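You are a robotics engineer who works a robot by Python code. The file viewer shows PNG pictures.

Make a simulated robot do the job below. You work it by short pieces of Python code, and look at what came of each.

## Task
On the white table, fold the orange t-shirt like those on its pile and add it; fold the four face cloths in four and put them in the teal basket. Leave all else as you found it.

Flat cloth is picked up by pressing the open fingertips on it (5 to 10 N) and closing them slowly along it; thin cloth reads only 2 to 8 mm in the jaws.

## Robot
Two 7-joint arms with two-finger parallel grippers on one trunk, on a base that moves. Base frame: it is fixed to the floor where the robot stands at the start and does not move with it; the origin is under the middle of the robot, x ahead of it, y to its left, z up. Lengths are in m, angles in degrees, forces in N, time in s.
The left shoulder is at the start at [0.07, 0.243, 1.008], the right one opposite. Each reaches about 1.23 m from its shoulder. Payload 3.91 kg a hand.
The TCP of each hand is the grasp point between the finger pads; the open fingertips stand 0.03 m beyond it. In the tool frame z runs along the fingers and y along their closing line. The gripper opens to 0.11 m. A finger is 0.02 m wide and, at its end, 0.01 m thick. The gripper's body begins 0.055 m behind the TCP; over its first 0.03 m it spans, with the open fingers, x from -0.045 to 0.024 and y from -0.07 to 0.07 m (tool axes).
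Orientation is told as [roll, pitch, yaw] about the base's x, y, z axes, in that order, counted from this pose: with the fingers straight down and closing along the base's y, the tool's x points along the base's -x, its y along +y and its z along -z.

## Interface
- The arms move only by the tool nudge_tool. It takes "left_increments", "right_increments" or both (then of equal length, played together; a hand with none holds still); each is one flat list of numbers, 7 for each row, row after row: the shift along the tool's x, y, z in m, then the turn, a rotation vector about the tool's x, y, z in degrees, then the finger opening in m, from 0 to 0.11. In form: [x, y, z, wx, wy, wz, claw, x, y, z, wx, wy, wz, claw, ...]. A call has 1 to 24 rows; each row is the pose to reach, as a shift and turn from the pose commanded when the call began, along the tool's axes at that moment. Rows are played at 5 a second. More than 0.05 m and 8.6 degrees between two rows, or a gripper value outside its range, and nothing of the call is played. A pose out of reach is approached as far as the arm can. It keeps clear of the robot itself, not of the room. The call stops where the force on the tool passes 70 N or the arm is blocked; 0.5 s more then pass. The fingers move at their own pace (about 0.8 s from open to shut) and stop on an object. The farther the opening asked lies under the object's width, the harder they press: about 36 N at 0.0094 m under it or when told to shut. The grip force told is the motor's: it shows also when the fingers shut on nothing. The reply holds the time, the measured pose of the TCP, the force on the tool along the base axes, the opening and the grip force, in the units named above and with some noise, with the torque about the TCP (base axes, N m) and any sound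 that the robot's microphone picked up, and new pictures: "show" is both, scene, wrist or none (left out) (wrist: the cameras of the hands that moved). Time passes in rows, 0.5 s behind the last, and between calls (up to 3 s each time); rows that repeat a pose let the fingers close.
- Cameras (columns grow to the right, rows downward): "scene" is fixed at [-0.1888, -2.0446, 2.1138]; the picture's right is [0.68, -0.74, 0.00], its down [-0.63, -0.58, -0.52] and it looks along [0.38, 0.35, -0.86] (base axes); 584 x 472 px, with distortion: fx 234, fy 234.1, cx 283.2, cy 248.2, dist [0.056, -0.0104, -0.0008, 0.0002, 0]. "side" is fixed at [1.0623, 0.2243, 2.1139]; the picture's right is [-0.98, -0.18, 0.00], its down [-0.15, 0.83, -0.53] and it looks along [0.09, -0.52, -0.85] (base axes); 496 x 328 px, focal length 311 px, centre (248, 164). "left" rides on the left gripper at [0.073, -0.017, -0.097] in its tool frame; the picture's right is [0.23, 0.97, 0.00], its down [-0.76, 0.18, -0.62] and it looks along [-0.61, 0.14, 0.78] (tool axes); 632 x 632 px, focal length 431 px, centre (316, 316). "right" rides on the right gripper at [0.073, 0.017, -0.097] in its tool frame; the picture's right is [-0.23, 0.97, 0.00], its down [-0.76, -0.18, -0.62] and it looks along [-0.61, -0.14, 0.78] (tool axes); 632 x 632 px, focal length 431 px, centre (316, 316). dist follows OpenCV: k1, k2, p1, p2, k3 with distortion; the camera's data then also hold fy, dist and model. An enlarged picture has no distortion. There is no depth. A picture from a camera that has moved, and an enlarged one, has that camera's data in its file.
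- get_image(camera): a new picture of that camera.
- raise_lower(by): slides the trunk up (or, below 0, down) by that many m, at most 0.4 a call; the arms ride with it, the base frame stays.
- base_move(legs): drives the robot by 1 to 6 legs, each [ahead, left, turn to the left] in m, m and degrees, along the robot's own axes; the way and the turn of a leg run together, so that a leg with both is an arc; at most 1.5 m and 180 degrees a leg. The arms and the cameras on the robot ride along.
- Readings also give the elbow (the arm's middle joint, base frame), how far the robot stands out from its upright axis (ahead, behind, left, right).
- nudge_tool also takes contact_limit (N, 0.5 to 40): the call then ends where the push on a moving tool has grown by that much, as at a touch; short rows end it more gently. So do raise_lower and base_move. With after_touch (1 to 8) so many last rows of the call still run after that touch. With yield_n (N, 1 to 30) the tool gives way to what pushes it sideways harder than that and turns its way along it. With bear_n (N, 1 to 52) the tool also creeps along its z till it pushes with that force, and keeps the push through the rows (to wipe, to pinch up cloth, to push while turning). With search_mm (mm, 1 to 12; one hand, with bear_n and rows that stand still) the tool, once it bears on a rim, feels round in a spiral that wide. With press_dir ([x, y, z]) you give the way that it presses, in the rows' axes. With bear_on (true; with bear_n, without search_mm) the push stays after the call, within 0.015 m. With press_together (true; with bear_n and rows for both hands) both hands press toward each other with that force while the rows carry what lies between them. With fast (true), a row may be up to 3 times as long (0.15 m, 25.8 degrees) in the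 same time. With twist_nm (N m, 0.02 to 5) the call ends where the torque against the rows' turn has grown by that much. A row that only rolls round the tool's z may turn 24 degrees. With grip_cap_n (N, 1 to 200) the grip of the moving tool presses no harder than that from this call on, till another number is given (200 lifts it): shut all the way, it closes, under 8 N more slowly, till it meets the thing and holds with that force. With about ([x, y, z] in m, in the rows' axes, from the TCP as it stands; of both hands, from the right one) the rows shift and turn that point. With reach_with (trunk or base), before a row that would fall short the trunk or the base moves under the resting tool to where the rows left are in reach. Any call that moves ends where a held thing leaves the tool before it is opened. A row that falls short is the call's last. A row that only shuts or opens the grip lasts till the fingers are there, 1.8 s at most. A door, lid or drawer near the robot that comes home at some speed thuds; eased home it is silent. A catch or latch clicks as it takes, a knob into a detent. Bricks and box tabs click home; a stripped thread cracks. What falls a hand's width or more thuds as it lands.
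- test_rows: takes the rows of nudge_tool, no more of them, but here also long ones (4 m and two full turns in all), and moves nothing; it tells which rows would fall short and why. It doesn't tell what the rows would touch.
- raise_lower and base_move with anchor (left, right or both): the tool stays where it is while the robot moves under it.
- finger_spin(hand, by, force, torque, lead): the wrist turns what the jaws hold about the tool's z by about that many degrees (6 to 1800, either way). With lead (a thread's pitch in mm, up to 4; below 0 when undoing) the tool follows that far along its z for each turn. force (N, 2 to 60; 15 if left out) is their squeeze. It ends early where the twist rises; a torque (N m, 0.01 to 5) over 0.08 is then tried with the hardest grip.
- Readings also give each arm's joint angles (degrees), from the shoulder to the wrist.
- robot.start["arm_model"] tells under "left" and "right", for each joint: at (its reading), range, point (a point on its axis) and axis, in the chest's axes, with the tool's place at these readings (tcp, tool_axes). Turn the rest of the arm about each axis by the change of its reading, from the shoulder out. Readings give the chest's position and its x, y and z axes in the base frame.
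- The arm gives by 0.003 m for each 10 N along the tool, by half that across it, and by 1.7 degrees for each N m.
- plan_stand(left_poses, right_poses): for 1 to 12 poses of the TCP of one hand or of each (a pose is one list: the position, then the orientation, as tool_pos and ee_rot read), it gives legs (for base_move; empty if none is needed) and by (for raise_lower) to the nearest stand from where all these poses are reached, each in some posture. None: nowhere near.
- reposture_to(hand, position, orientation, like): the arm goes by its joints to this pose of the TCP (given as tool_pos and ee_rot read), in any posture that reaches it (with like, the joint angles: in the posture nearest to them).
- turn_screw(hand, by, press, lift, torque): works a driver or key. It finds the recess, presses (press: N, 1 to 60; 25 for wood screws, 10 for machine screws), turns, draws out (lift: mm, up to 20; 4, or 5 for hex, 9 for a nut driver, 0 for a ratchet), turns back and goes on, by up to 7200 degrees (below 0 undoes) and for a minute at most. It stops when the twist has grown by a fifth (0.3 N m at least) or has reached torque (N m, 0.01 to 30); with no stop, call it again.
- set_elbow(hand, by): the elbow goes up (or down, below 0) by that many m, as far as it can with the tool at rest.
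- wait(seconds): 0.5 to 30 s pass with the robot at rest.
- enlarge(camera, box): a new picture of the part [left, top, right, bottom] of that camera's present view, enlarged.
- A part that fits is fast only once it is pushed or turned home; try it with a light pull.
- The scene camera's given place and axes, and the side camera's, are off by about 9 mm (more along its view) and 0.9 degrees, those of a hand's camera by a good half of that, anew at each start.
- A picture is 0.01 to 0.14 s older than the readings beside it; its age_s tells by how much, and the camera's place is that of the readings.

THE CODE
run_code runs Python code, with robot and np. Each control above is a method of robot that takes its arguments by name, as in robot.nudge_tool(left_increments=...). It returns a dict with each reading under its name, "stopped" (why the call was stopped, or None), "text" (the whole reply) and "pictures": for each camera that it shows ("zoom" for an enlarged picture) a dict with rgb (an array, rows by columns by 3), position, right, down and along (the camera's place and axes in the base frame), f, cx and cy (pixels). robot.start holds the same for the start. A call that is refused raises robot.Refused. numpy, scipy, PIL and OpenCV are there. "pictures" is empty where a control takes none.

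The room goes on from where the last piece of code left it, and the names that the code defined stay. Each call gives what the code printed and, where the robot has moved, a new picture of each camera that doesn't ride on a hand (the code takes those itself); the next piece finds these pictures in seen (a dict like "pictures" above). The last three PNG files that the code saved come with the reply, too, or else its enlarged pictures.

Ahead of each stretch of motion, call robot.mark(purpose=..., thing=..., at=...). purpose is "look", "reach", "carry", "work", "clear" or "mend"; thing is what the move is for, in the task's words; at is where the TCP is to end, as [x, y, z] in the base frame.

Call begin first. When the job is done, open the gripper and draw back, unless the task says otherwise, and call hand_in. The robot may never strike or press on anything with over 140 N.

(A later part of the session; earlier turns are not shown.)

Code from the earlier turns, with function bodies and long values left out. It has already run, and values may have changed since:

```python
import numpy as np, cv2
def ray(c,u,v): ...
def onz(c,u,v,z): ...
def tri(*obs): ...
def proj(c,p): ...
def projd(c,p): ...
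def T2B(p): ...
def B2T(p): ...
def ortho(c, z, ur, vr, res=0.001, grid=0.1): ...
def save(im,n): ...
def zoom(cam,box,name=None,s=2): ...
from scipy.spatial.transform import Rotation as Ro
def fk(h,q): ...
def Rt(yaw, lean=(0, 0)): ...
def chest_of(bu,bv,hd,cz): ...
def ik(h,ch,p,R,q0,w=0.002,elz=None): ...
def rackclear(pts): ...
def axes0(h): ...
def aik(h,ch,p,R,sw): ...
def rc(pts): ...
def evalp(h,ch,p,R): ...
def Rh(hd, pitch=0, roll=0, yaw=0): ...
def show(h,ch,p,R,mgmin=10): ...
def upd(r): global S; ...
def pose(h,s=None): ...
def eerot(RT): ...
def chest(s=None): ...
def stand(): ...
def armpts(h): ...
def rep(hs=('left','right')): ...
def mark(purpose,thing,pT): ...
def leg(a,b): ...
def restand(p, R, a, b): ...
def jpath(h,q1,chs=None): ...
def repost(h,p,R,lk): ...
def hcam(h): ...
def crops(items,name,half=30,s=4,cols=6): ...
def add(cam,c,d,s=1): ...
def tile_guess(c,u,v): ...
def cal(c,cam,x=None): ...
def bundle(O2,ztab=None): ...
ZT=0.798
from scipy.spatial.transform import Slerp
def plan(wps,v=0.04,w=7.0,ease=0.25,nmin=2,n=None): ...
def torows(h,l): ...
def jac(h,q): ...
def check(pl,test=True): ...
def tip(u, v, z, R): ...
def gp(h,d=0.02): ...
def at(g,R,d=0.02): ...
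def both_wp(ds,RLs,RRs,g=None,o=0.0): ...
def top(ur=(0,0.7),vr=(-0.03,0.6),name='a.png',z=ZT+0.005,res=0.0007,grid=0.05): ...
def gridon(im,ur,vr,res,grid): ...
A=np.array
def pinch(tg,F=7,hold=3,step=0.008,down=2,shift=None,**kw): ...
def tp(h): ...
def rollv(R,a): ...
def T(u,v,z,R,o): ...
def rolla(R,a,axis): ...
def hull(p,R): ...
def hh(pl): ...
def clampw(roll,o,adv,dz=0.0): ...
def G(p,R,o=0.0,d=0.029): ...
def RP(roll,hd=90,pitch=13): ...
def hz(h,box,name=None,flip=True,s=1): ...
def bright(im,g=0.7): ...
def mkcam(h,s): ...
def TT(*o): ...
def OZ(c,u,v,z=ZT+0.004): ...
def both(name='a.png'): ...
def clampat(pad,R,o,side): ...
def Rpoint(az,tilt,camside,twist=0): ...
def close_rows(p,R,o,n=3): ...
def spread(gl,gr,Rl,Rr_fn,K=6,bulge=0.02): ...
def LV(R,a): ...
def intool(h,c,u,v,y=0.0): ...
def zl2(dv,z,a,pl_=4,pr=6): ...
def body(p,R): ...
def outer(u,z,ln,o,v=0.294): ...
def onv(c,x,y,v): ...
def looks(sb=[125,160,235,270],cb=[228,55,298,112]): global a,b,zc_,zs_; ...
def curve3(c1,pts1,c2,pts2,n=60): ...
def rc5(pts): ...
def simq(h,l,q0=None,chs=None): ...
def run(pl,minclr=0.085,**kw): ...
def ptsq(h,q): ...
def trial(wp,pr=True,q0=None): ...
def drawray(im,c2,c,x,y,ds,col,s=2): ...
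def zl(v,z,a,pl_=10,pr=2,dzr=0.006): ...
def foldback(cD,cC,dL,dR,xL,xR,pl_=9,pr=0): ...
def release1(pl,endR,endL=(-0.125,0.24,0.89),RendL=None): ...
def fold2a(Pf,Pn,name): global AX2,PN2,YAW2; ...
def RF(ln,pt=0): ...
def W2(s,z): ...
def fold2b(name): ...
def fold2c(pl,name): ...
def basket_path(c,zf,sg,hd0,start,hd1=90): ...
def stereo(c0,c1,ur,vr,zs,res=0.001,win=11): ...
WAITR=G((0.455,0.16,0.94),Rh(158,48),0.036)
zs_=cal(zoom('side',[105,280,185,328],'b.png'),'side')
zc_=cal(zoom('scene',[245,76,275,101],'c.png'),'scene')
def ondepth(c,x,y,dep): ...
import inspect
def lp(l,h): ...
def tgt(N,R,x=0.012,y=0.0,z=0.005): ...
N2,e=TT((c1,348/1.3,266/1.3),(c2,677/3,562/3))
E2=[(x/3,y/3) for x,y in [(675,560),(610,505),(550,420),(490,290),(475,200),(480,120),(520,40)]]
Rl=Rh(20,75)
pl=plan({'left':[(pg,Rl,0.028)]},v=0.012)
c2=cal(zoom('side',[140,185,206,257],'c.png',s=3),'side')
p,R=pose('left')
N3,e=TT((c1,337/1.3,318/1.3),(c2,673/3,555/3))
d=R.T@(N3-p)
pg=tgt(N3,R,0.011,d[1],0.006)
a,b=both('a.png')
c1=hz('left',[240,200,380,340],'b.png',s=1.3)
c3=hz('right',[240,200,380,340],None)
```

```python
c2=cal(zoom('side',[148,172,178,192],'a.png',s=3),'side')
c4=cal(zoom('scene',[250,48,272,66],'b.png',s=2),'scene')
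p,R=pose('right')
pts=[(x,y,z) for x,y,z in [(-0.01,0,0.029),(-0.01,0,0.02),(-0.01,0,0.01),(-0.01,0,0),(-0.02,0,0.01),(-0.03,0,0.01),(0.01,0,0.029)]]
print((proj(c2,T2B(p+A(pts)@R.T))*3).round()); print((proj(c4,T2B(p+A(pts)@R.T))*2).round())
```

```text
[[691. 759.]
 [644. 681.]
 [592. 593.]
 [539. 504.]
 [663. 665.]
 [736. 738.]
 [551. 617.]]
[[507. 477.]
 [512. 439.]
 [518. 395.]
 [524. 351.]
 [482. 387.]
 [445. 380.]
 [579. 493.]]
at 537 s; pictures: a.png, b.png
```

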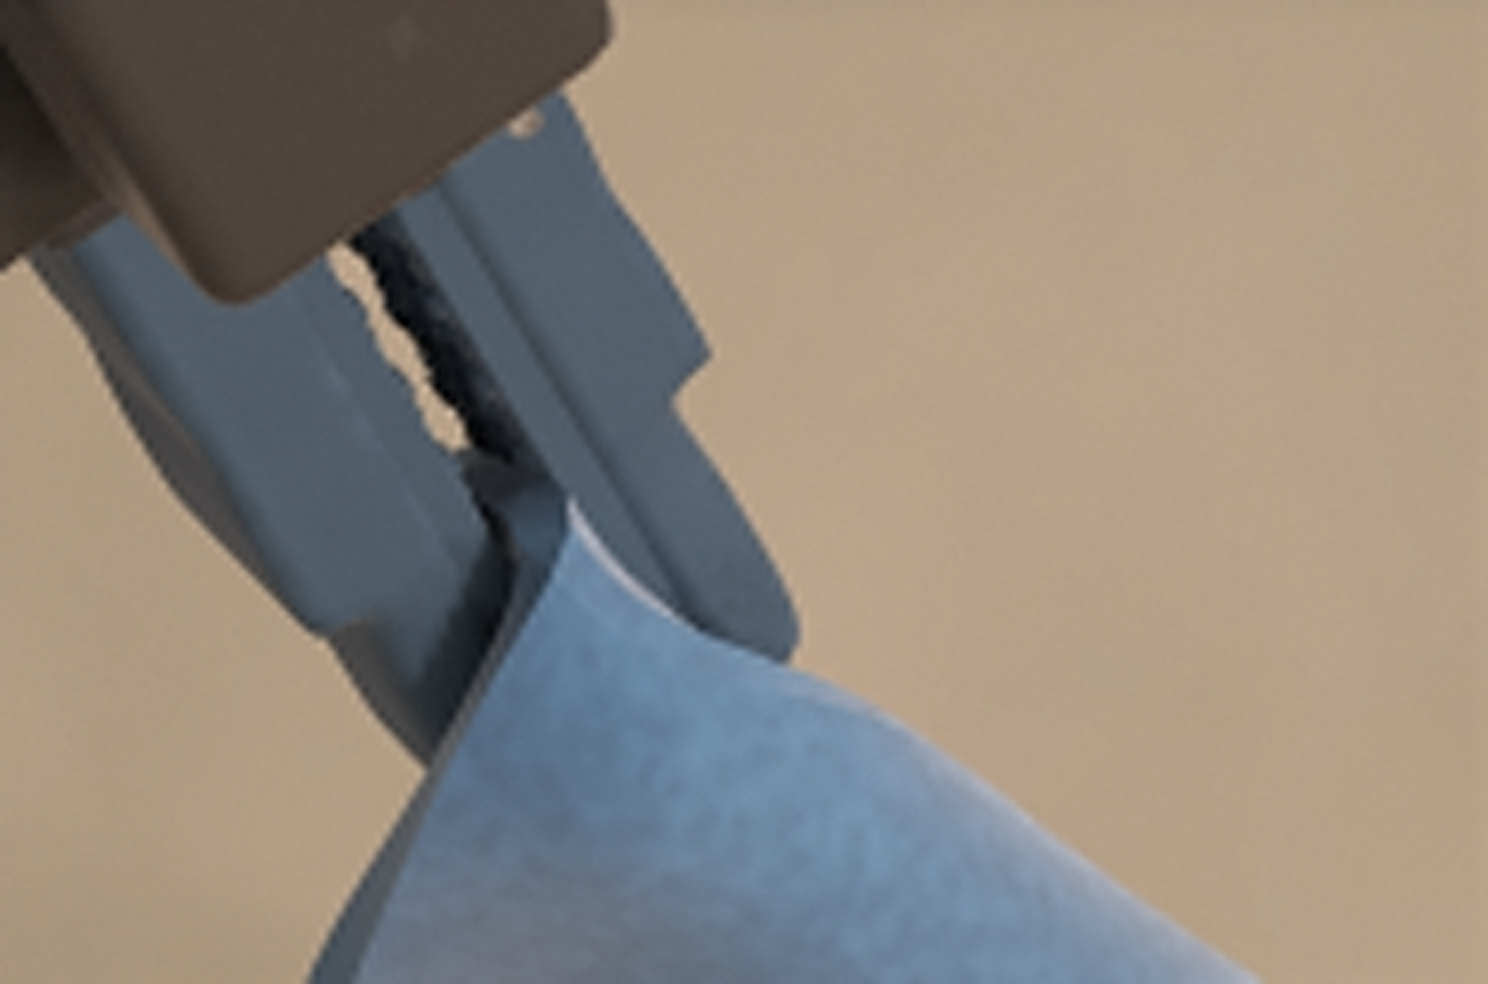

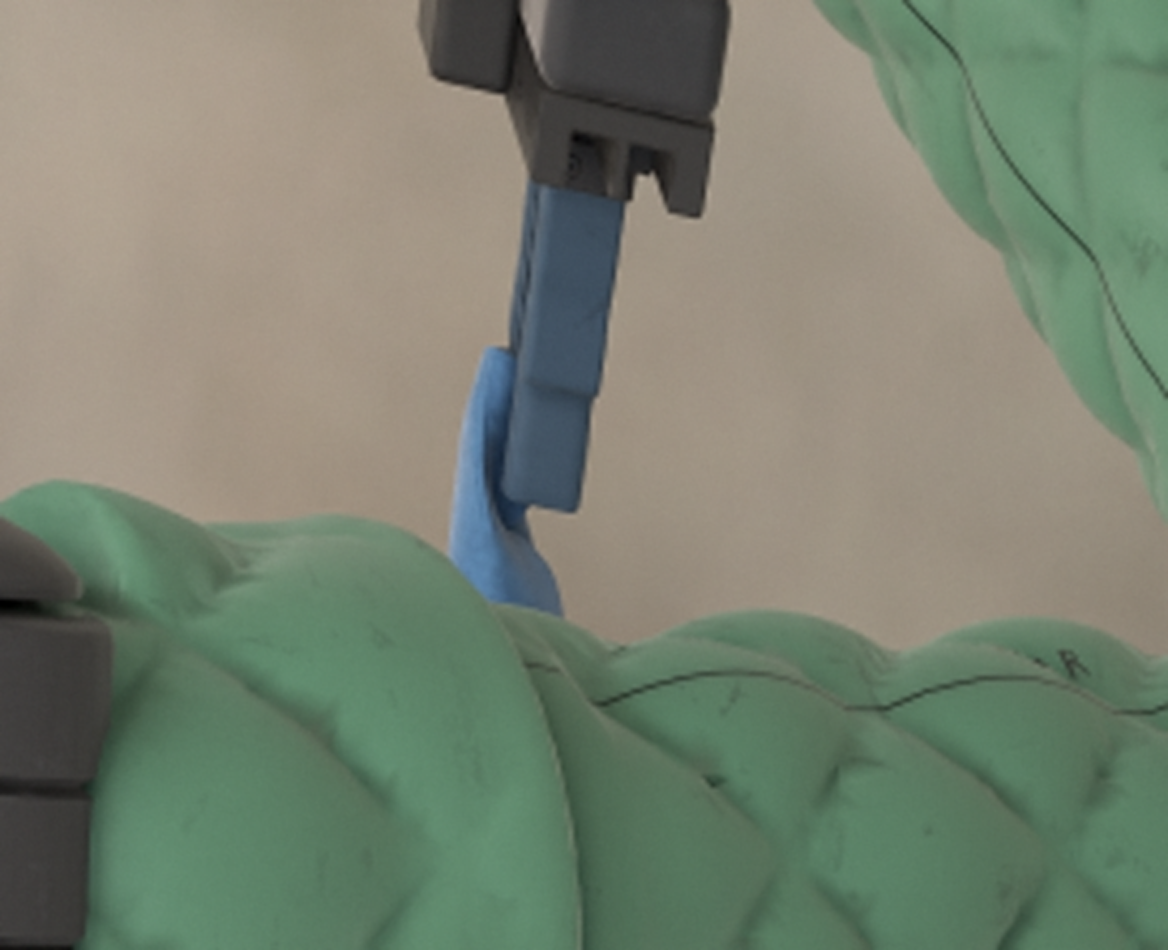

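```python
v0=0.165
for pr in (-10,-20):
    Rr1=LV(rollv(Rh(180),pr),10); slr=Slerp([0,1],Ro.from_matrix([pose('right')[1],Rr1]))
    w=spread((0.112,v0,1.08),(0.362,v0,1.072),LV(Rh(0,13),10),lambda s: slr(s).as_matrix(),bulge=0.04)
    uL,uR=0.112,0.362
    seq=[zl(v0+0.015,ZT+0.258,8,12,pr,-0.004),zl(v0+0.07,ZT+0.22,3,10,pr,-0.004),zl(v0+0.18,ZT+0.12,0,10,pr,-0.004)]
    pl=plan(w,v=0.03,w=6); check(pl,False); print(hh(pl))
    w2={'left':w['left']+[s[0] for s in seq],'right':w['right']+[s[1] for s in seq]}
    pl2=plan(w2,v=0.03,w=6); check(pl2,False); print(hh(pl2).min())
    print(np.round([np.linalg.norm(a_[0]+a_[1][:,2]*0.015-b_[0]-b_[1][:,2]*0.015) for a_,b_ in zip(pl['left'],pl['right'])],3))
```

```text
left 14 rows; qend [ 59.  42. -71. 127.  56. -94.  21.] margin [100.  54.  76.  17. 108.  21. 142.] err 0.000 el end [-0.4  0.3  1.2] el zmin 1.02 umax -0.38 clr 0.17
right 14 rows; qend [ 63.  38. -70. 109.  57. -95. -60.] margin [100.  49.  77.  35.  82.  12. 106.] err 0.000 el end [ 0.55 -0.32  1.22] el zmin 1.22 umax 0.55 
[0.131 0.133 0.137 0.142 0.153 0.164 0.167 0.154 0.144 0.136 0.13  0.123 0.118 0.115]
left 24 rows; qend [ 54.  43. -71.  99.  64. -78.  -3.] margin [100.  54.  76.  16. 100.  23. 142.] err 0.000 el end [-0.42  0.28  1.17] el zmin 1.02 umax -0.38 clr 0.15
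right 24 rows; qend [ 64.  16. -77.  68.  55. -88. -74.] margin [100.  39.  70.  36.  82.  12.  98.] err 0.000 el end [ 0.43 -0.14  1.18] el zmin 1.18 umax 0.55 
0.11
[0.217 0.218 0.218 0.218 0.221 0.224 0.227 0.229 0.233 0.237 0.242 0.246 0.249 0.251]
left 14 rows; qend [ 59.  42. -71. 127.  56. -94.  21.] margin [100.  54.  76.  17. 108.  21. 142.] err 0.000 el end [-0.4  0.3  1.2] el zmin 1.02 umax -0.38 clr 0.17
right 14 rows; qend [ 66.  37. -75. 110.  50. -99. -56.] margin [ 99.  49.  72.  34.  82.  12. 106.] err 0.000 el end [ 0.54 -0.3   1.23] el zmin 1.23 umax 0.54 
[0.131 0.133 0.136 0.142 0.153 0.164 0.157 0.142 0.131 0.123 0.111 0.102 0.098 0.092]
left 24 rows; qend [ 54.  43. -71.  99.  64. -78.  -3.] margin [100.  54.  76.  16. 100.  23. 142.] err 0.000 el end [-0.42  0.28  1.17] el zmin 1.02 umax -0.38 clr 0.15
right 24 rows; qend [ 65.  15. -81.  70.  48. -91. -69.] margin [ 99.  38.  66.  34.  82.  12. 103.] err 0.000 el end [ 0.42 -0.13  1.19] el zmin 1.19 umax 0.54 
0.087
[0.217 0.218 0.218 0.218 0.221 0.224 0.226 0.228 0.232 0.235 0.24  0.244 0.247 0.249]
at 537 s; pictures: none, as the robot has not moved
```

```python
mark('work','blue face cloth',pl['right'][-1][0]); run(pl); rep(); looks([140,150,290,250],[228,55,298,112])
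```

```text
left p [0.1054 0.1608 1.1078] z [ 0.23  0.17 -0.96] y [0.   0.98 0.17] open 0.0031 grip 16.9 F [-0.1  0.9 -0.3] q [ 60.  42. -71. 128.  56. -94.  22.] el [-0.4  0.3  1.2] clr 0.17
right p [0.3526 0.1612 1.0983] z [ 0.34  0.16 -0.93] y [ 0.01 -0.99 -0.17] open 0.0037 grip 3.9 F [-0.4 -0.  -0.9] q [ 69.  38. -78. 111.  52. -98. -54.] el [ 0.55 -0.3   1.25] 
t 540.7 stopped None stand [-0.177 -0.397 55.6  ] chest z 1.4081 []
at 542 s; pictures: scene, side, a.png, b.png, c.png
```

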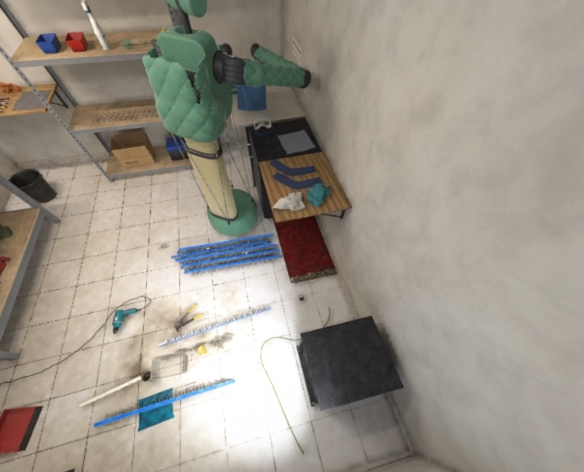

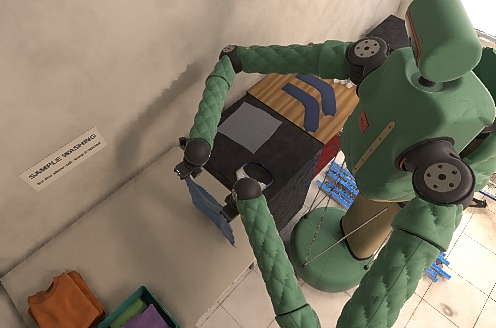

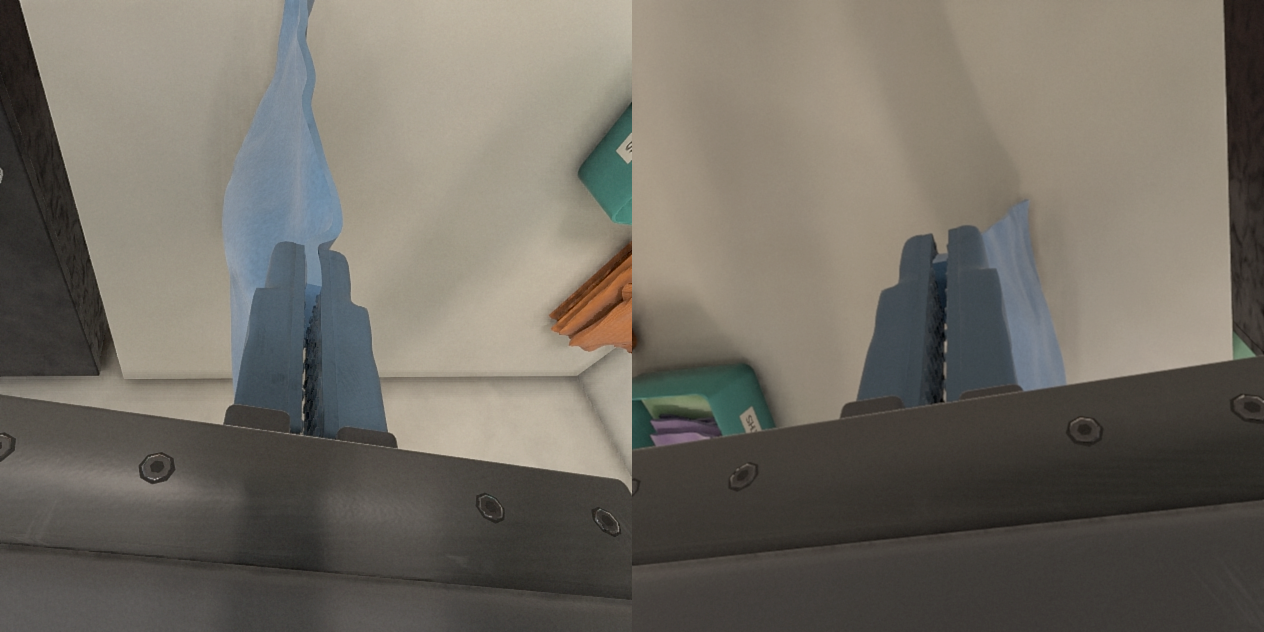

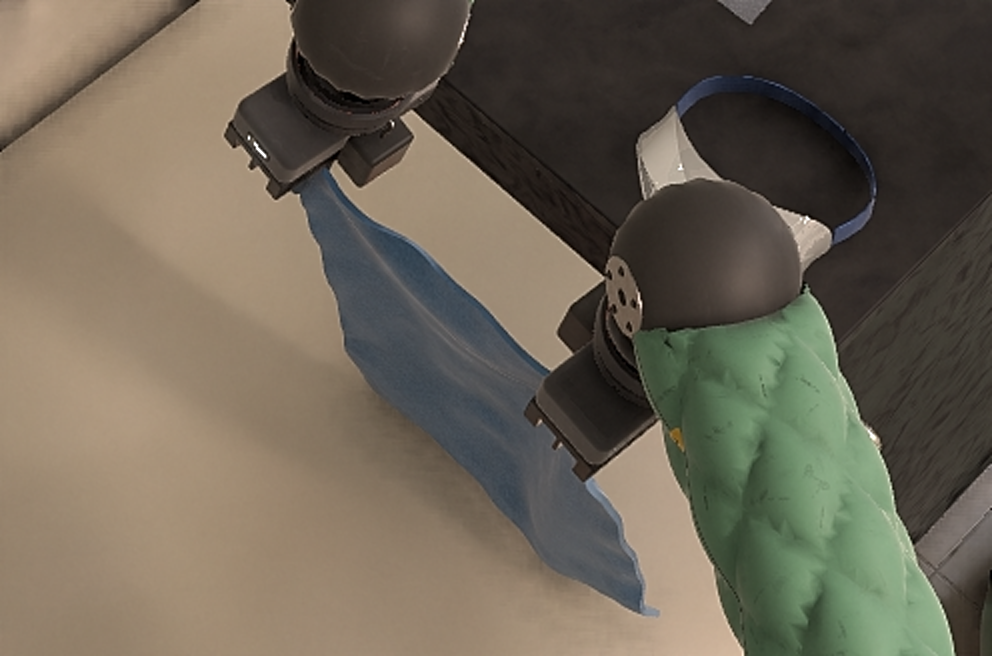

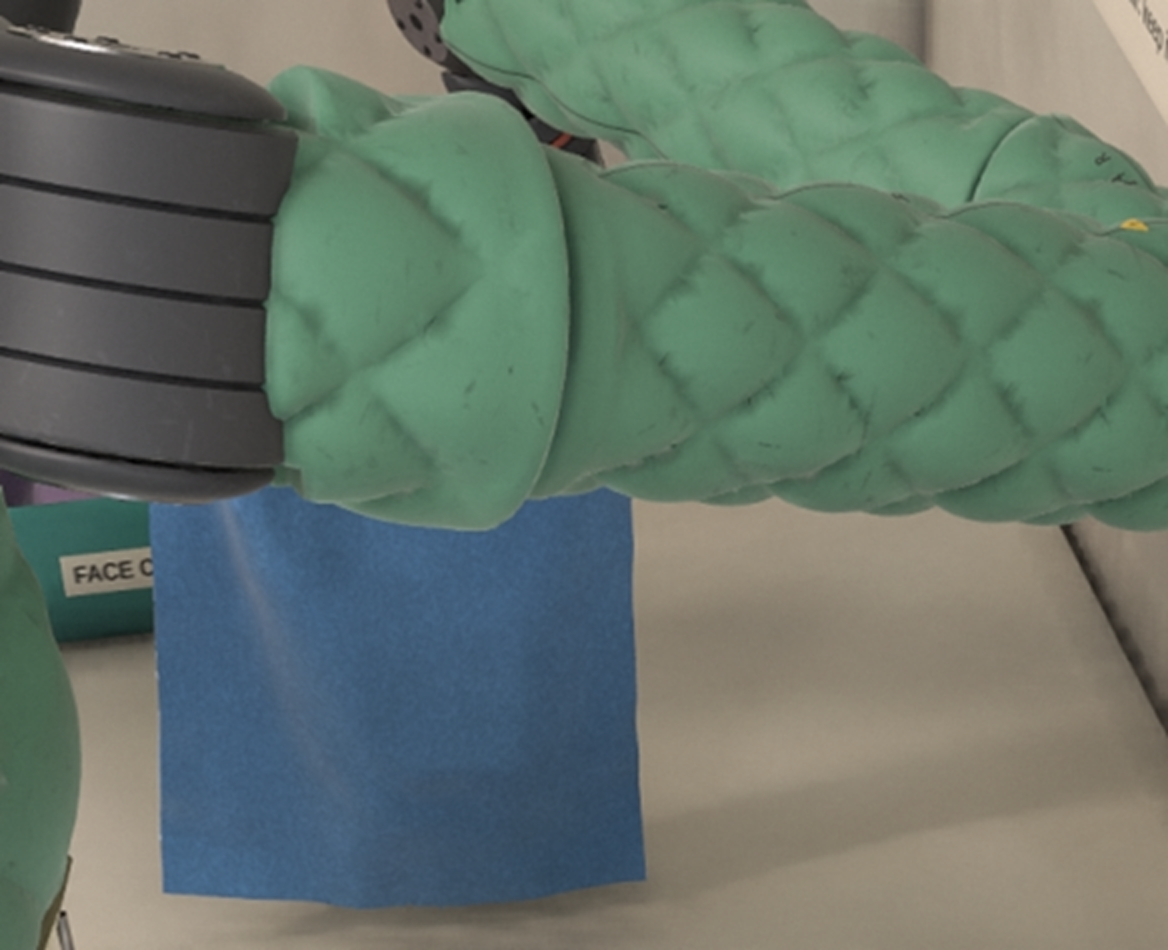

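```python
print(TT((zc_,163/2,890/2),(zs_,655/2,612/2)),TT((zc_,646/2,878/2),(zs_,346/2,346/2)))
uL,uR=0.112,0.362; pr=-20
seq=[zl(v0+0.015,ZT+0.258,8,12,pr,-0.004),zl(v0+0.07,ZT+0.22,3,10,pr,-0.004),zl(v0+0.18,ZT+0.12,0,10,pr,-0.004)]
pl=plan({'left':[s[0] for s in seq],'right':[s[1] for s in seq]},v=0.022,w=6); check(pl,False); print(hh(pl).min())
```

```text
(array([0.0786, 0.1598, 0.8483]), [0.0024, 0.0024]) (array([0.3641, 0.1714, 0.8206]), [0.0121, 0.0121])
left 15 rows; qend [ 54.  43. -71.  99.  64. -78.  -4.] margin [111.  65.  76.  17. 100.  22. 151.] err 0.000 el end [-0.42  0.28  1.17] el zmin 1.17 umax -0.40 clr 0.15
right 15 rows; qend [ 67.  15. -84.  69.  50. -89. -68.] margin [101.  38.  63.  35. 112.  18. 104.] err 0.000 el end [ 0.43 -0.13  1.2 ] el zmin 1.20 umax 0.55 
0.087
at 542 s; pictures: none, as the robot has not moved
```

```python
zs_=cal(zoom('side',[170,165,260,260],'b.png'),'side'); zc_=cal(zoom('scene',[228,70,280,115],'c.png'),'scene')
```

```text
at 543 s; pictures: b.png, c.png
```

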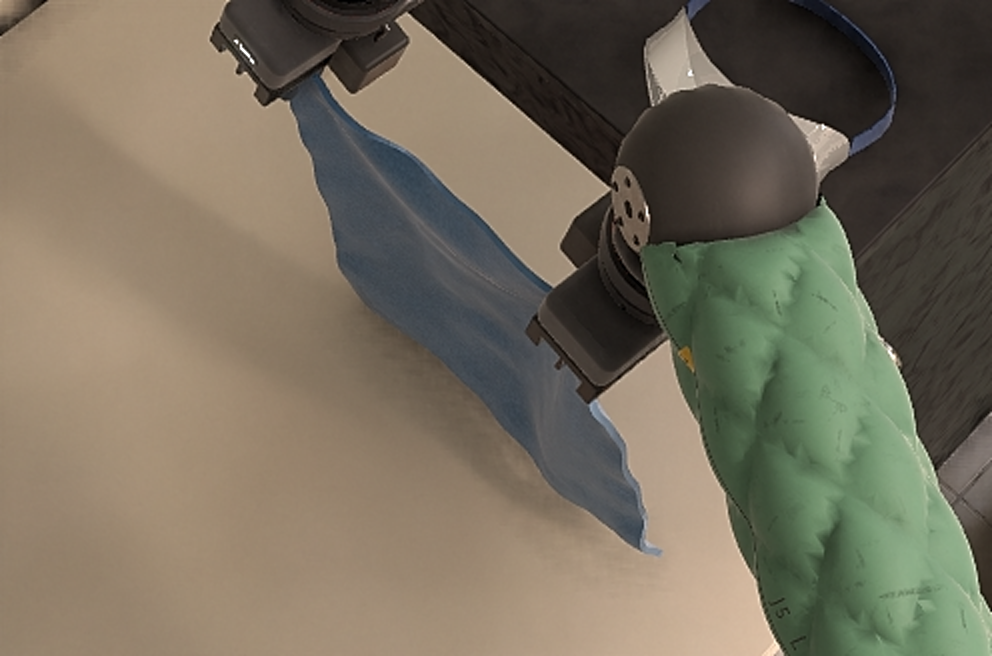

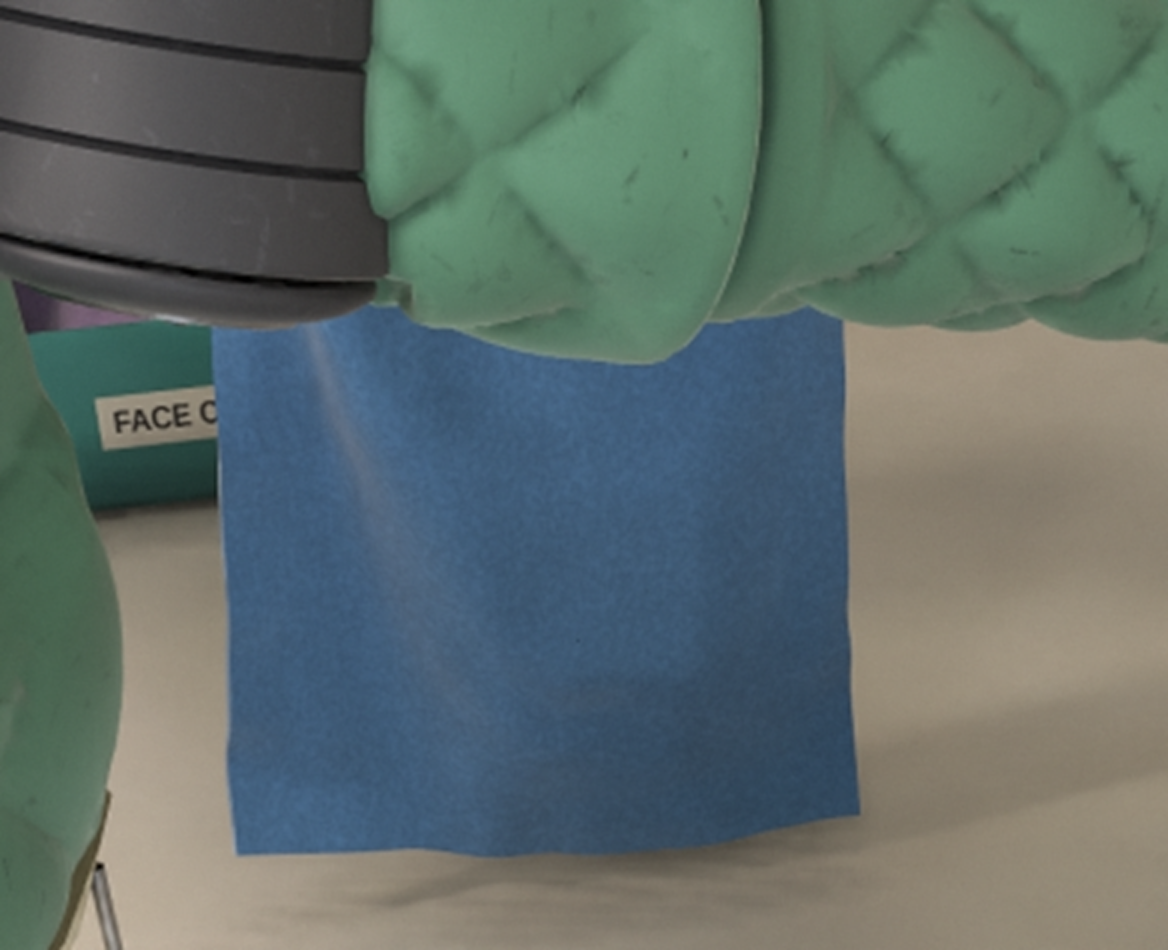

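```python
print(TT((zc_,237/2,854/2),(zs_,659/2,552/2)),TT((zc_,860/2,814/2),(zs_,338/2,263/2)))
print(onv(zc_,237/2,854/2,0.16),onv(zc_,860/2,814/2,0.165),onv(zc_,500/2,856/2,0.175))
```

```text
(array([0.0794, 0.1643, 0.837 ]), [0.0015, 0.0015]) (array([0.3626, 0.1728, 0.8218]), [0.0117, 0.0117])
[0.0778 0.16   0.839 ] [0.3509 0.165  0.8207] [0.1918 0.175  0.8162]
at 543 s; pictures: none, as the robot has not moved
```

```python
uL,uR=0.112,0.364; dz=0.010
seq=[zl(v0+0.015,ZT+0.258,8,12,pr,dz),zl(v0+0.07,ZT+0.22,3,10,pr,dz),zl(v0+0.18,ZT+0.12,0,10,pr,dz)]
pl=plan({'left':[s[0] for s in seq],'right':[s[1] for s in seq]},v=0.022,w=6); check(pl,False); assert hh(pl).min()>0.06
mark('work','blue face cloth',pl['right'][-1][0]); run(pl); rep(); looks([130,160,270,270],[228,70,290,120])
```

```text
left 15 rows; qend [ 54.  43. -71.  99.  64. -78.  -4.] margin [111.  65.  76.  17. 100.  22. 151.] err 0.000 el end [-0.42  0.28  1.17] el zmin 1.17 umax -0.40 clr 0.15
right 15 rows; qend [ 68.  15. -84.  70.  51. -90. -68.] margin [101.  38.  63.  35. 111.  17. 104.] err 0.000 el end [ 0.43 -0.13  1.21] el zmin 1.21 umax 0.55 
left p [0.1056 0.3449 0.9461] z [ 0.17  0.01 -0.98] y [-0.    1.    0.01] open 0.0031 grip 16.9 F [ 0.2  0.7 -0.6] q [ 54.  44. -71. 100.  64. -78.  -2.] el [-0.43  0.29  1.17] clr 0.17
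right p [0.3553 0.3457 0.9555] z [ 0.35  0.   -0.94] y [-0. -1. -0.] open 0.0037 grip 3.8 F [-0.1 -0.1 -1.1] q [ 68.  16. -84.  72.  50. -91. -67.] el [ 0.44 -0.13  1.21] 
t 547.4 stopped None stand [-0.177 -0.397 55.6  ] chest z 1.4085 []
at 547 s; pictures: scene, side, a.png, b.png, c.png
```

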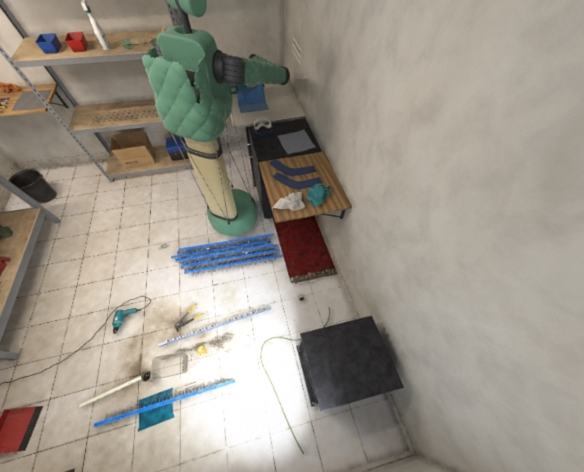

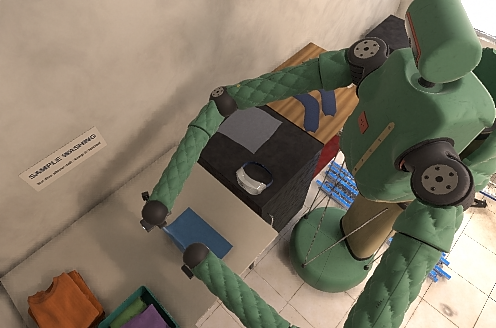

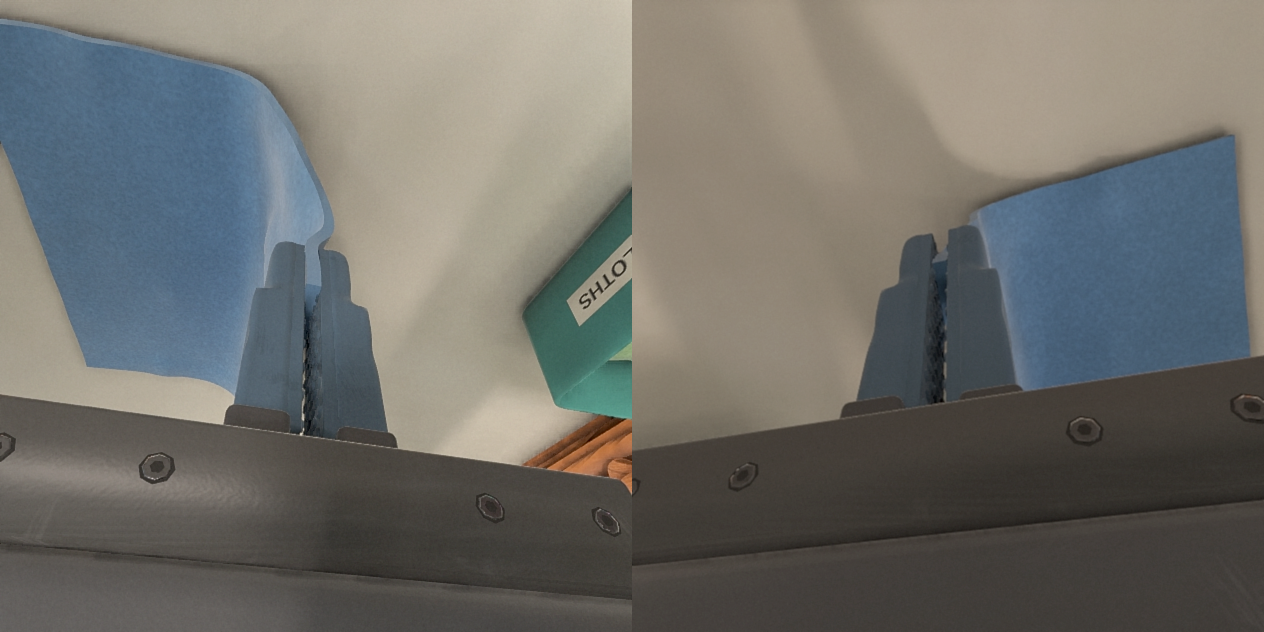

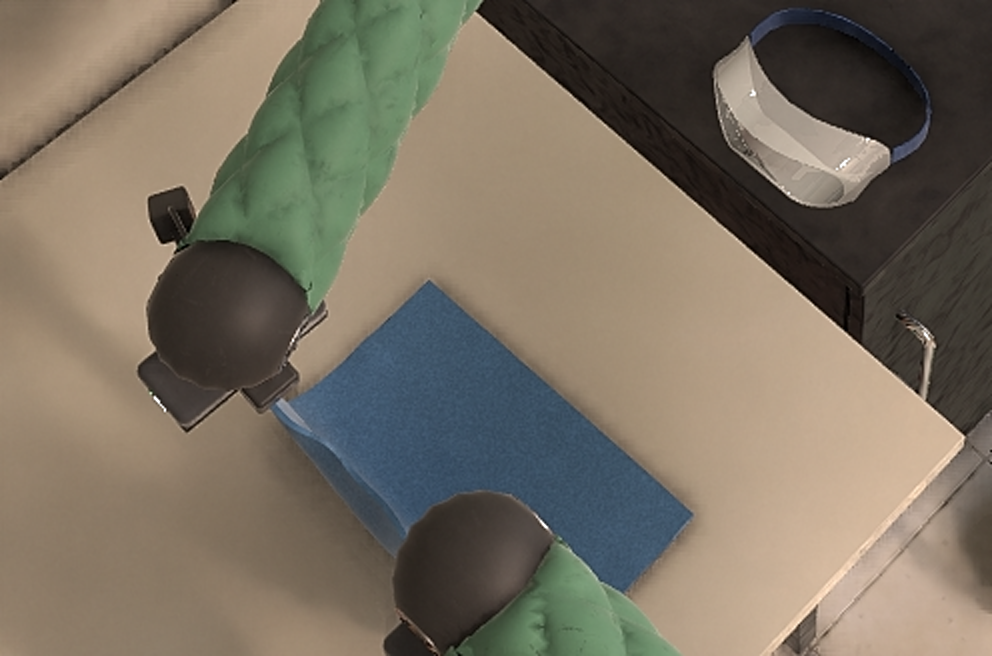

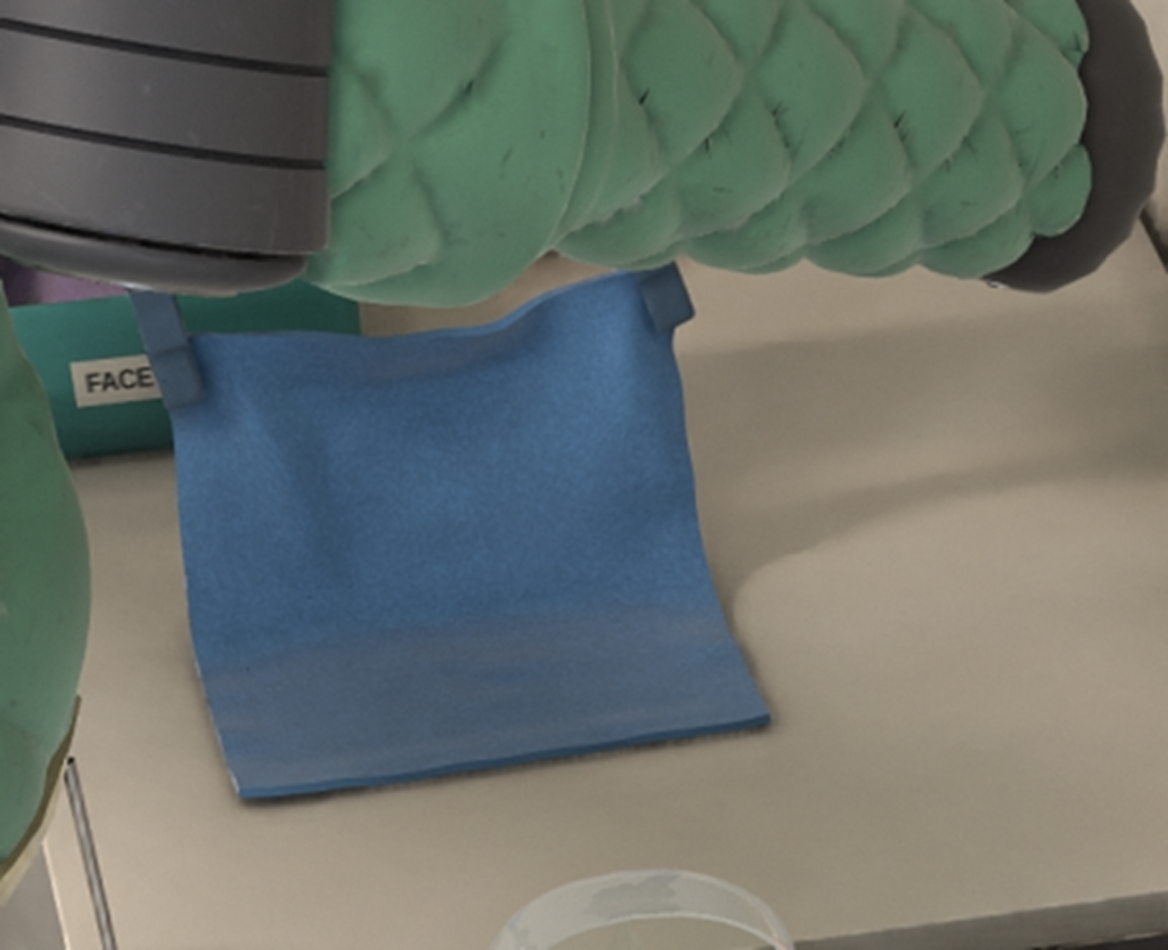

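```python
z=ZT+0.005
print('C',OZ(zs_,430/2,281/2,z),OZ(b,1234-632,135,z),OZ(a,87,366,z),OZ(zc_,769/2,714/2,z))
print('D',OZ(zs_,693/2,514/2,z),OZ(zc_,241/2,791/2,z),OZ(a,0,21,z),OZ(a,0,143,z),OZ(a,200,60,z))
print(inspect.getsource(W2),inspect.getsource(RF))
```

```text
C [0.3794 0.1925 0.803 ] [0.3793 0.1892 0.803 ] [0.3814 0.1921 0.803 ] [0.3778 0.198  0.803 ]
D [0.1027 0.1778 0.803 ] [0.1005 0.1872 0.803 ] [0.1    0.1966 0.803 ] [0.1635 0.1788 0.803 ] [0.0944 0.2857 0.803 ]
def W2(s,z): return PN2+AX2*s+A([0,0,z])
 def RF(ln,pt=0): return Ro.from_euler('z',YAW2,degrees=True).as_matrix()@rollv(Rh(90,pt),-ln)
at 547 s; pictures: none, as the robot has not moved
```

```python
cC=(0.380,0.191); cD=(0.101,0.176)
pl=foldback(cD,cC,0.025,0.019,0.017,0.006,pl_=9,pr=-18); check(pl,False); print(hh(pl).min())
print('hull z',[min(hull(p,R)[:30,2].min() for p,R,_ in pl[h])-ZT for h in pl])
p,R,_=pl['right'][-1]; H=hull(p,R); print(np.sort(H[:,2]-ZT)[:8].round(3))
```

```text
left 12 rows; qend [ 47.  34. -91. 111.   7. -93.  27.] margin [113.  57.  56.  32. 102.  22. 145.] err 0.000 el end [-0.36  0.24  1.09] el zmin 1.09 umax -0.36 clr 0.15
right 12 rows; qend [ 47.  39. -81.  99.  11. -53. -40.] margin [103.  40.  63.  45. 114.  27. 105.] err 0.000 el end [ 0.5  -0.38  1.11] el zmin 1.11 umax 0.51 
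0.094
hull z [np.float64(0.03702639471537761), np.float64(0.027195769659924762)]
[-0.011 -0.007  0.01   0.014  0.022  0.027  0.027  0.031]
at 547 s; pictures: none, as the robot has not moved
```

```python
mark('work','blue face cloth',pl['right'][-1][0]); run(pl); rep(); looks([150,170,260,270],[228,70,290,120])
```

```text
left p [0.114  0.1822 0.8459] z [ 0.12  0.66 -0.74] y [-0.04  0.75  0.66] open 0.0031 grip 17.1 F [-0.3  1.3  0.3] q [ 47.  34. -90. 112.   7. -94.  27.] el [-0.37  0.24  1.09] clr 0.23
right p [0.3649 0.1901 0.8439] z [ 0.27  0.65 -0.71] y [ 0.04 -0.74 -0.67] open 0.0037 grip 3.7 F [-0.4  0.4 -0.7] q [ 47.  39. -81. 100.  11. -54. -40.] el [ 0.51 -0.38  1.11] 
t 550.9 stopped None stand [-0.177 -0.397 55.6  ] chest z 1.4079 []
at 551 s; pictures: scene, side, a.png, b.png, c.png
```

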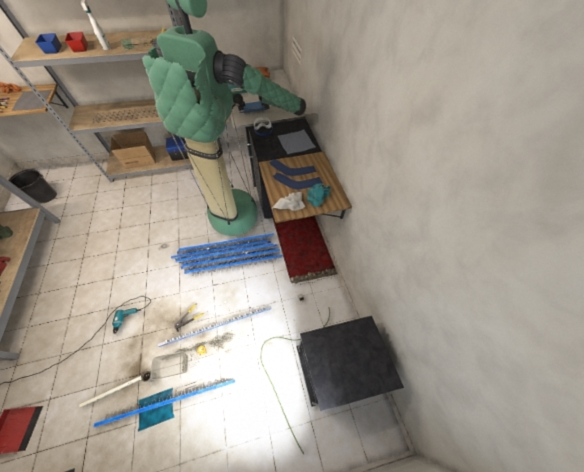

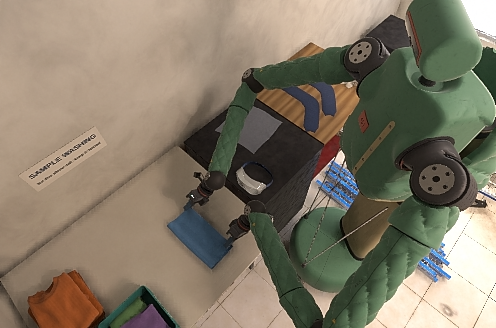

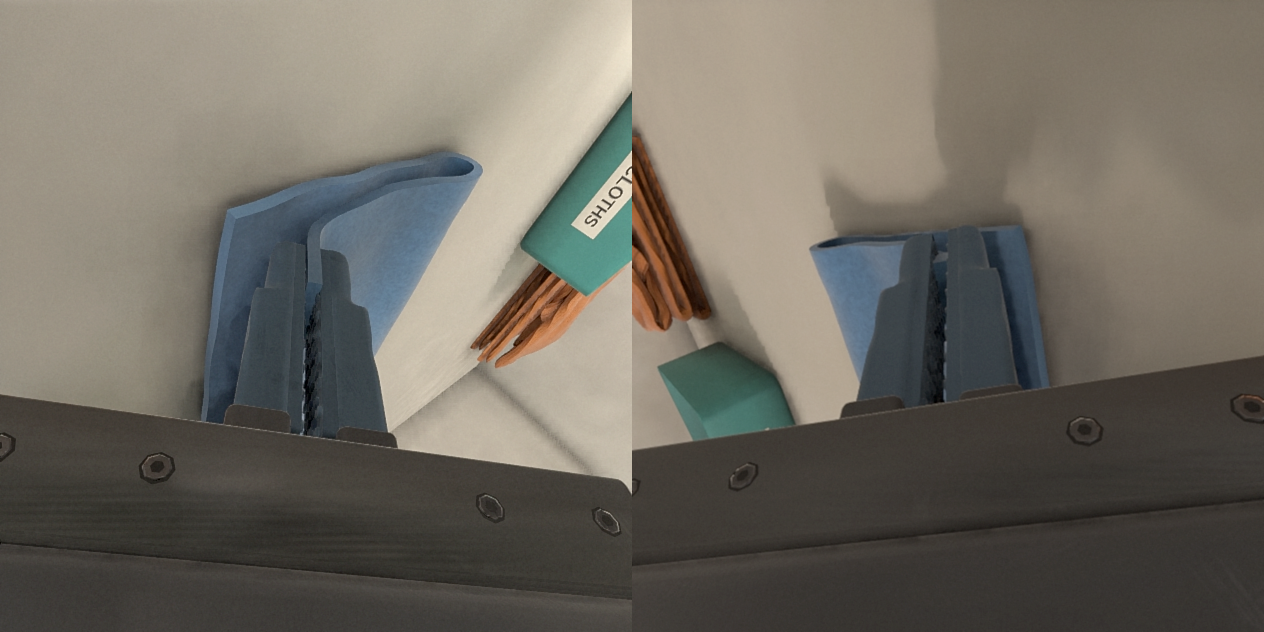

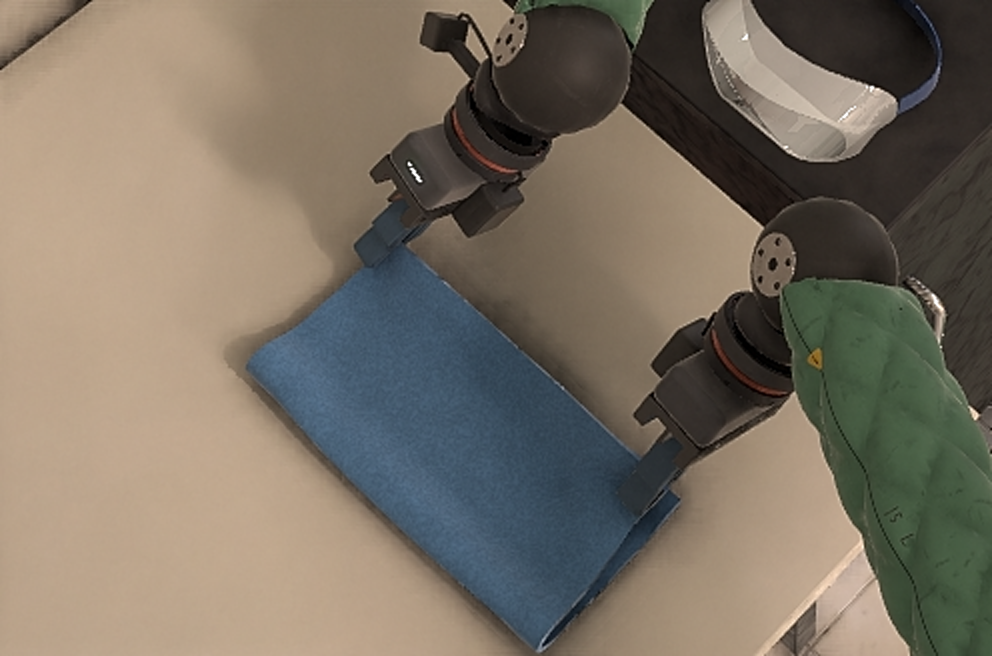

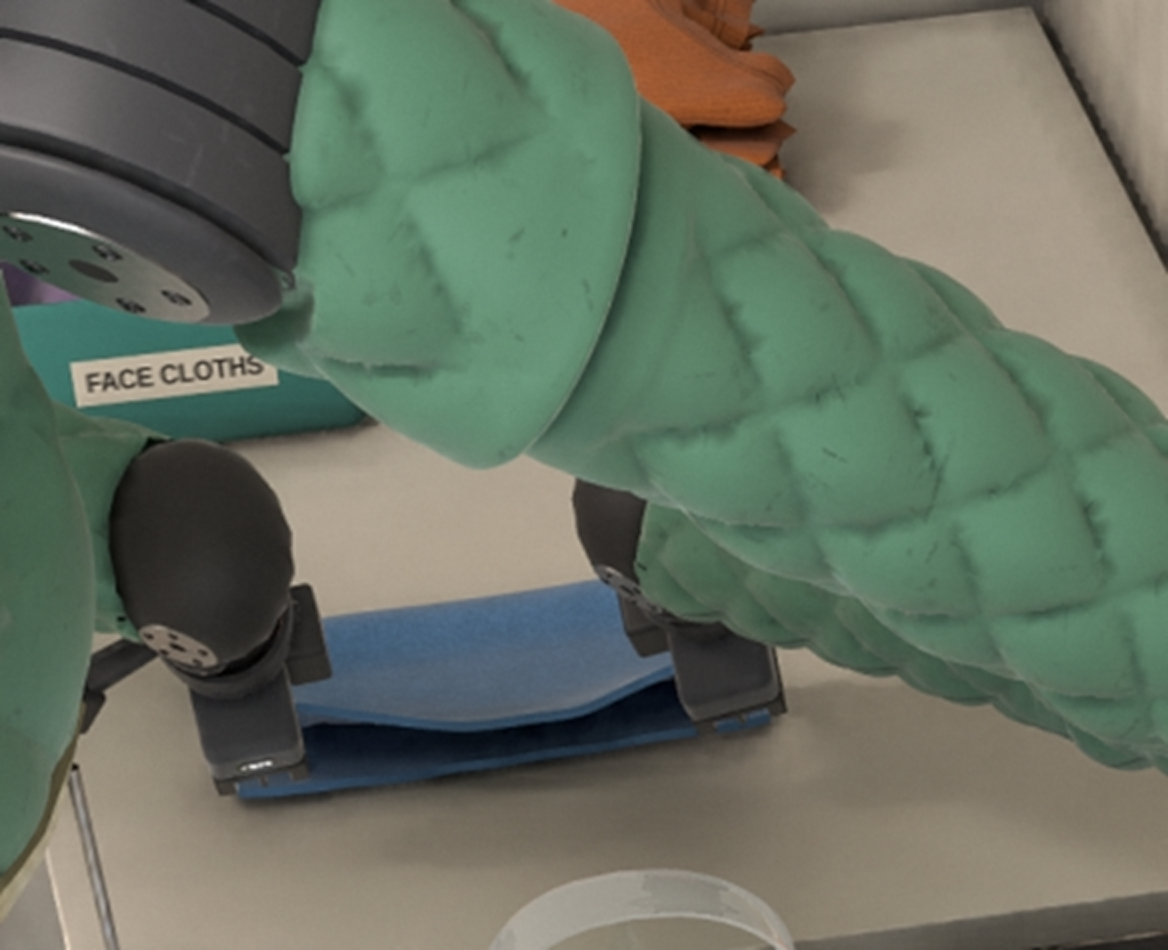

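```python
def release2(pl,cL,hdL,endR=WAITR):
    pL,RL=pl['left'][-1][:2]; pR,RR=pl['right'][-1][:2]; gL=pL+RL[:,2]*0.029; gR=pR+RR[:,2]*0.029
    w={'left':[(pL,RL,0.016),(pL-RL[:,2]*0.012,RL,0.018),(pL-RL[:,2]*0.045,RL,0.022),G(gL+A([0.03,-0.005,0.055]),LV(Rh(hdL*0.4,4),22),0.045),G(cL,Rh(hdL),0.07)],
       'right':[(pR,RR,0.016),(pR-RR[:,2]*0.012,RR,0.018),(pR-RR[:,2]*0.045,RR,0.022),G(gR+A([0.04,-0.035,0.07]),LV(rollv(Rh(172),14),30),0.03),endR]}
    return plan(w,v=0.035,w=7.5)
PL1=pl
pl=release2(PL1,(0.232,0.252,0.865),92); check(pl); print(hh(pl))
print([round(min(hull(p,R)[:38,2].min() for p,R,_ in pl[h])-ZT,3) for h in pl], max(hull(p,R)[:,0].max() for p,R,_ in pl['right']))
```

```text
left 20 rows; qend [  36.   16.  -47.   89.   37. -103.   82.] margin [102.  39.  57.  28. 127.  11.  90.] err 0.000 el end [-0.25  0.14  1.  ] el zmin 1.00 umax -0.25 clr 0.23
right 20 rows; qend [ 58.  45. -75.  78. 119. -67. -86.] margin [110.  61.  63.  39.  45.  48.  86.] err 0.000 el end [ 0.55 -0.38  1.2 ] el zmin 1.11 umax 0.56 
every row is in reach
[0.097 0.097 0.093 0.091 0.099 0.115 0.129 0.14  0.148 0.152 0.154 0.159 0.167 0.173 0.173 0.169 0.165 0.162 0.161 0.16 ]
[np.float64(0.038), np.float64(0.027)] 0.6685949566940195
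at 551 s; pictures: scene, side
```

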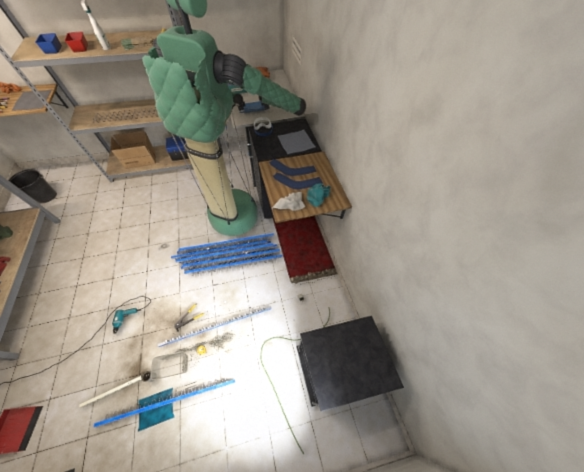

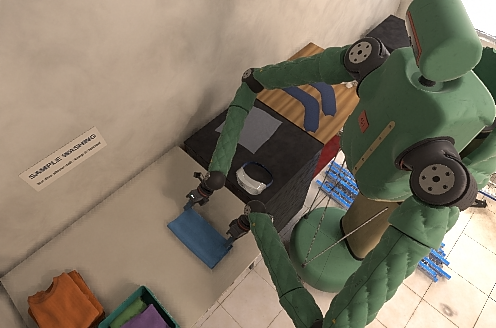

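```python
pl=release2(PL1,(0.232,0.252,0.865),92,G((0.44,0.16,0.93),Rh(156,45),0.036)); check(pl,False); assert hh(pl).min()>0.06
mark('clear','blue face cloth',pl['left'][-1][0]); run(pl); rep(); looks([150,170,260,270],[228,70,290,120])
```

```text
left 20 rows; qend [  36.   16.  -47.   89.   37. -103.   82.] margin [102.  39.  57.  28. 127.  11.  90.] err 0.000 el end [-0.25  0.14  1.  ] el zmin 1.00 umax -0.25 clr 0.23
right 20 rows; qend [ 58.  45. -76.  81. 115. -64. -81.] margin [110.  61.  63.  39.  49.  51.  90.] err 0.000 el end [ 0.56 -0.39  1.2 ] el zmin 1.11 umax 0.56 
left p [0.2319 0.2514 0.8938] z [-0.  0. -1.] y [-1.   -0.04  0.  ] open 0.071 grip 0.0 F [ 0.1  0.6 -0.2] q [  36.   16.  -46.   91.   36. -104.   82.] el [-0.25  0.14  1.  ] clr 0.32
right p [0.4592 0.1512 0.9504] z [-0.64  0.29 -0.71] y [-0.41 -0.91 -0.01] open 0.0347 grip 0.0 F [-1.2  1.6  0.6] q [ 58.  46. -75.  83. 114. -63. -80.] el [ 0.56 -0.4   1.2 ] 
t 555.5 stopped None stand [-0.177 -0.397 55.6  ] chest z 1.4083 []
at 556 s; pictures: scene, side, a.png, b.png, c.png
```

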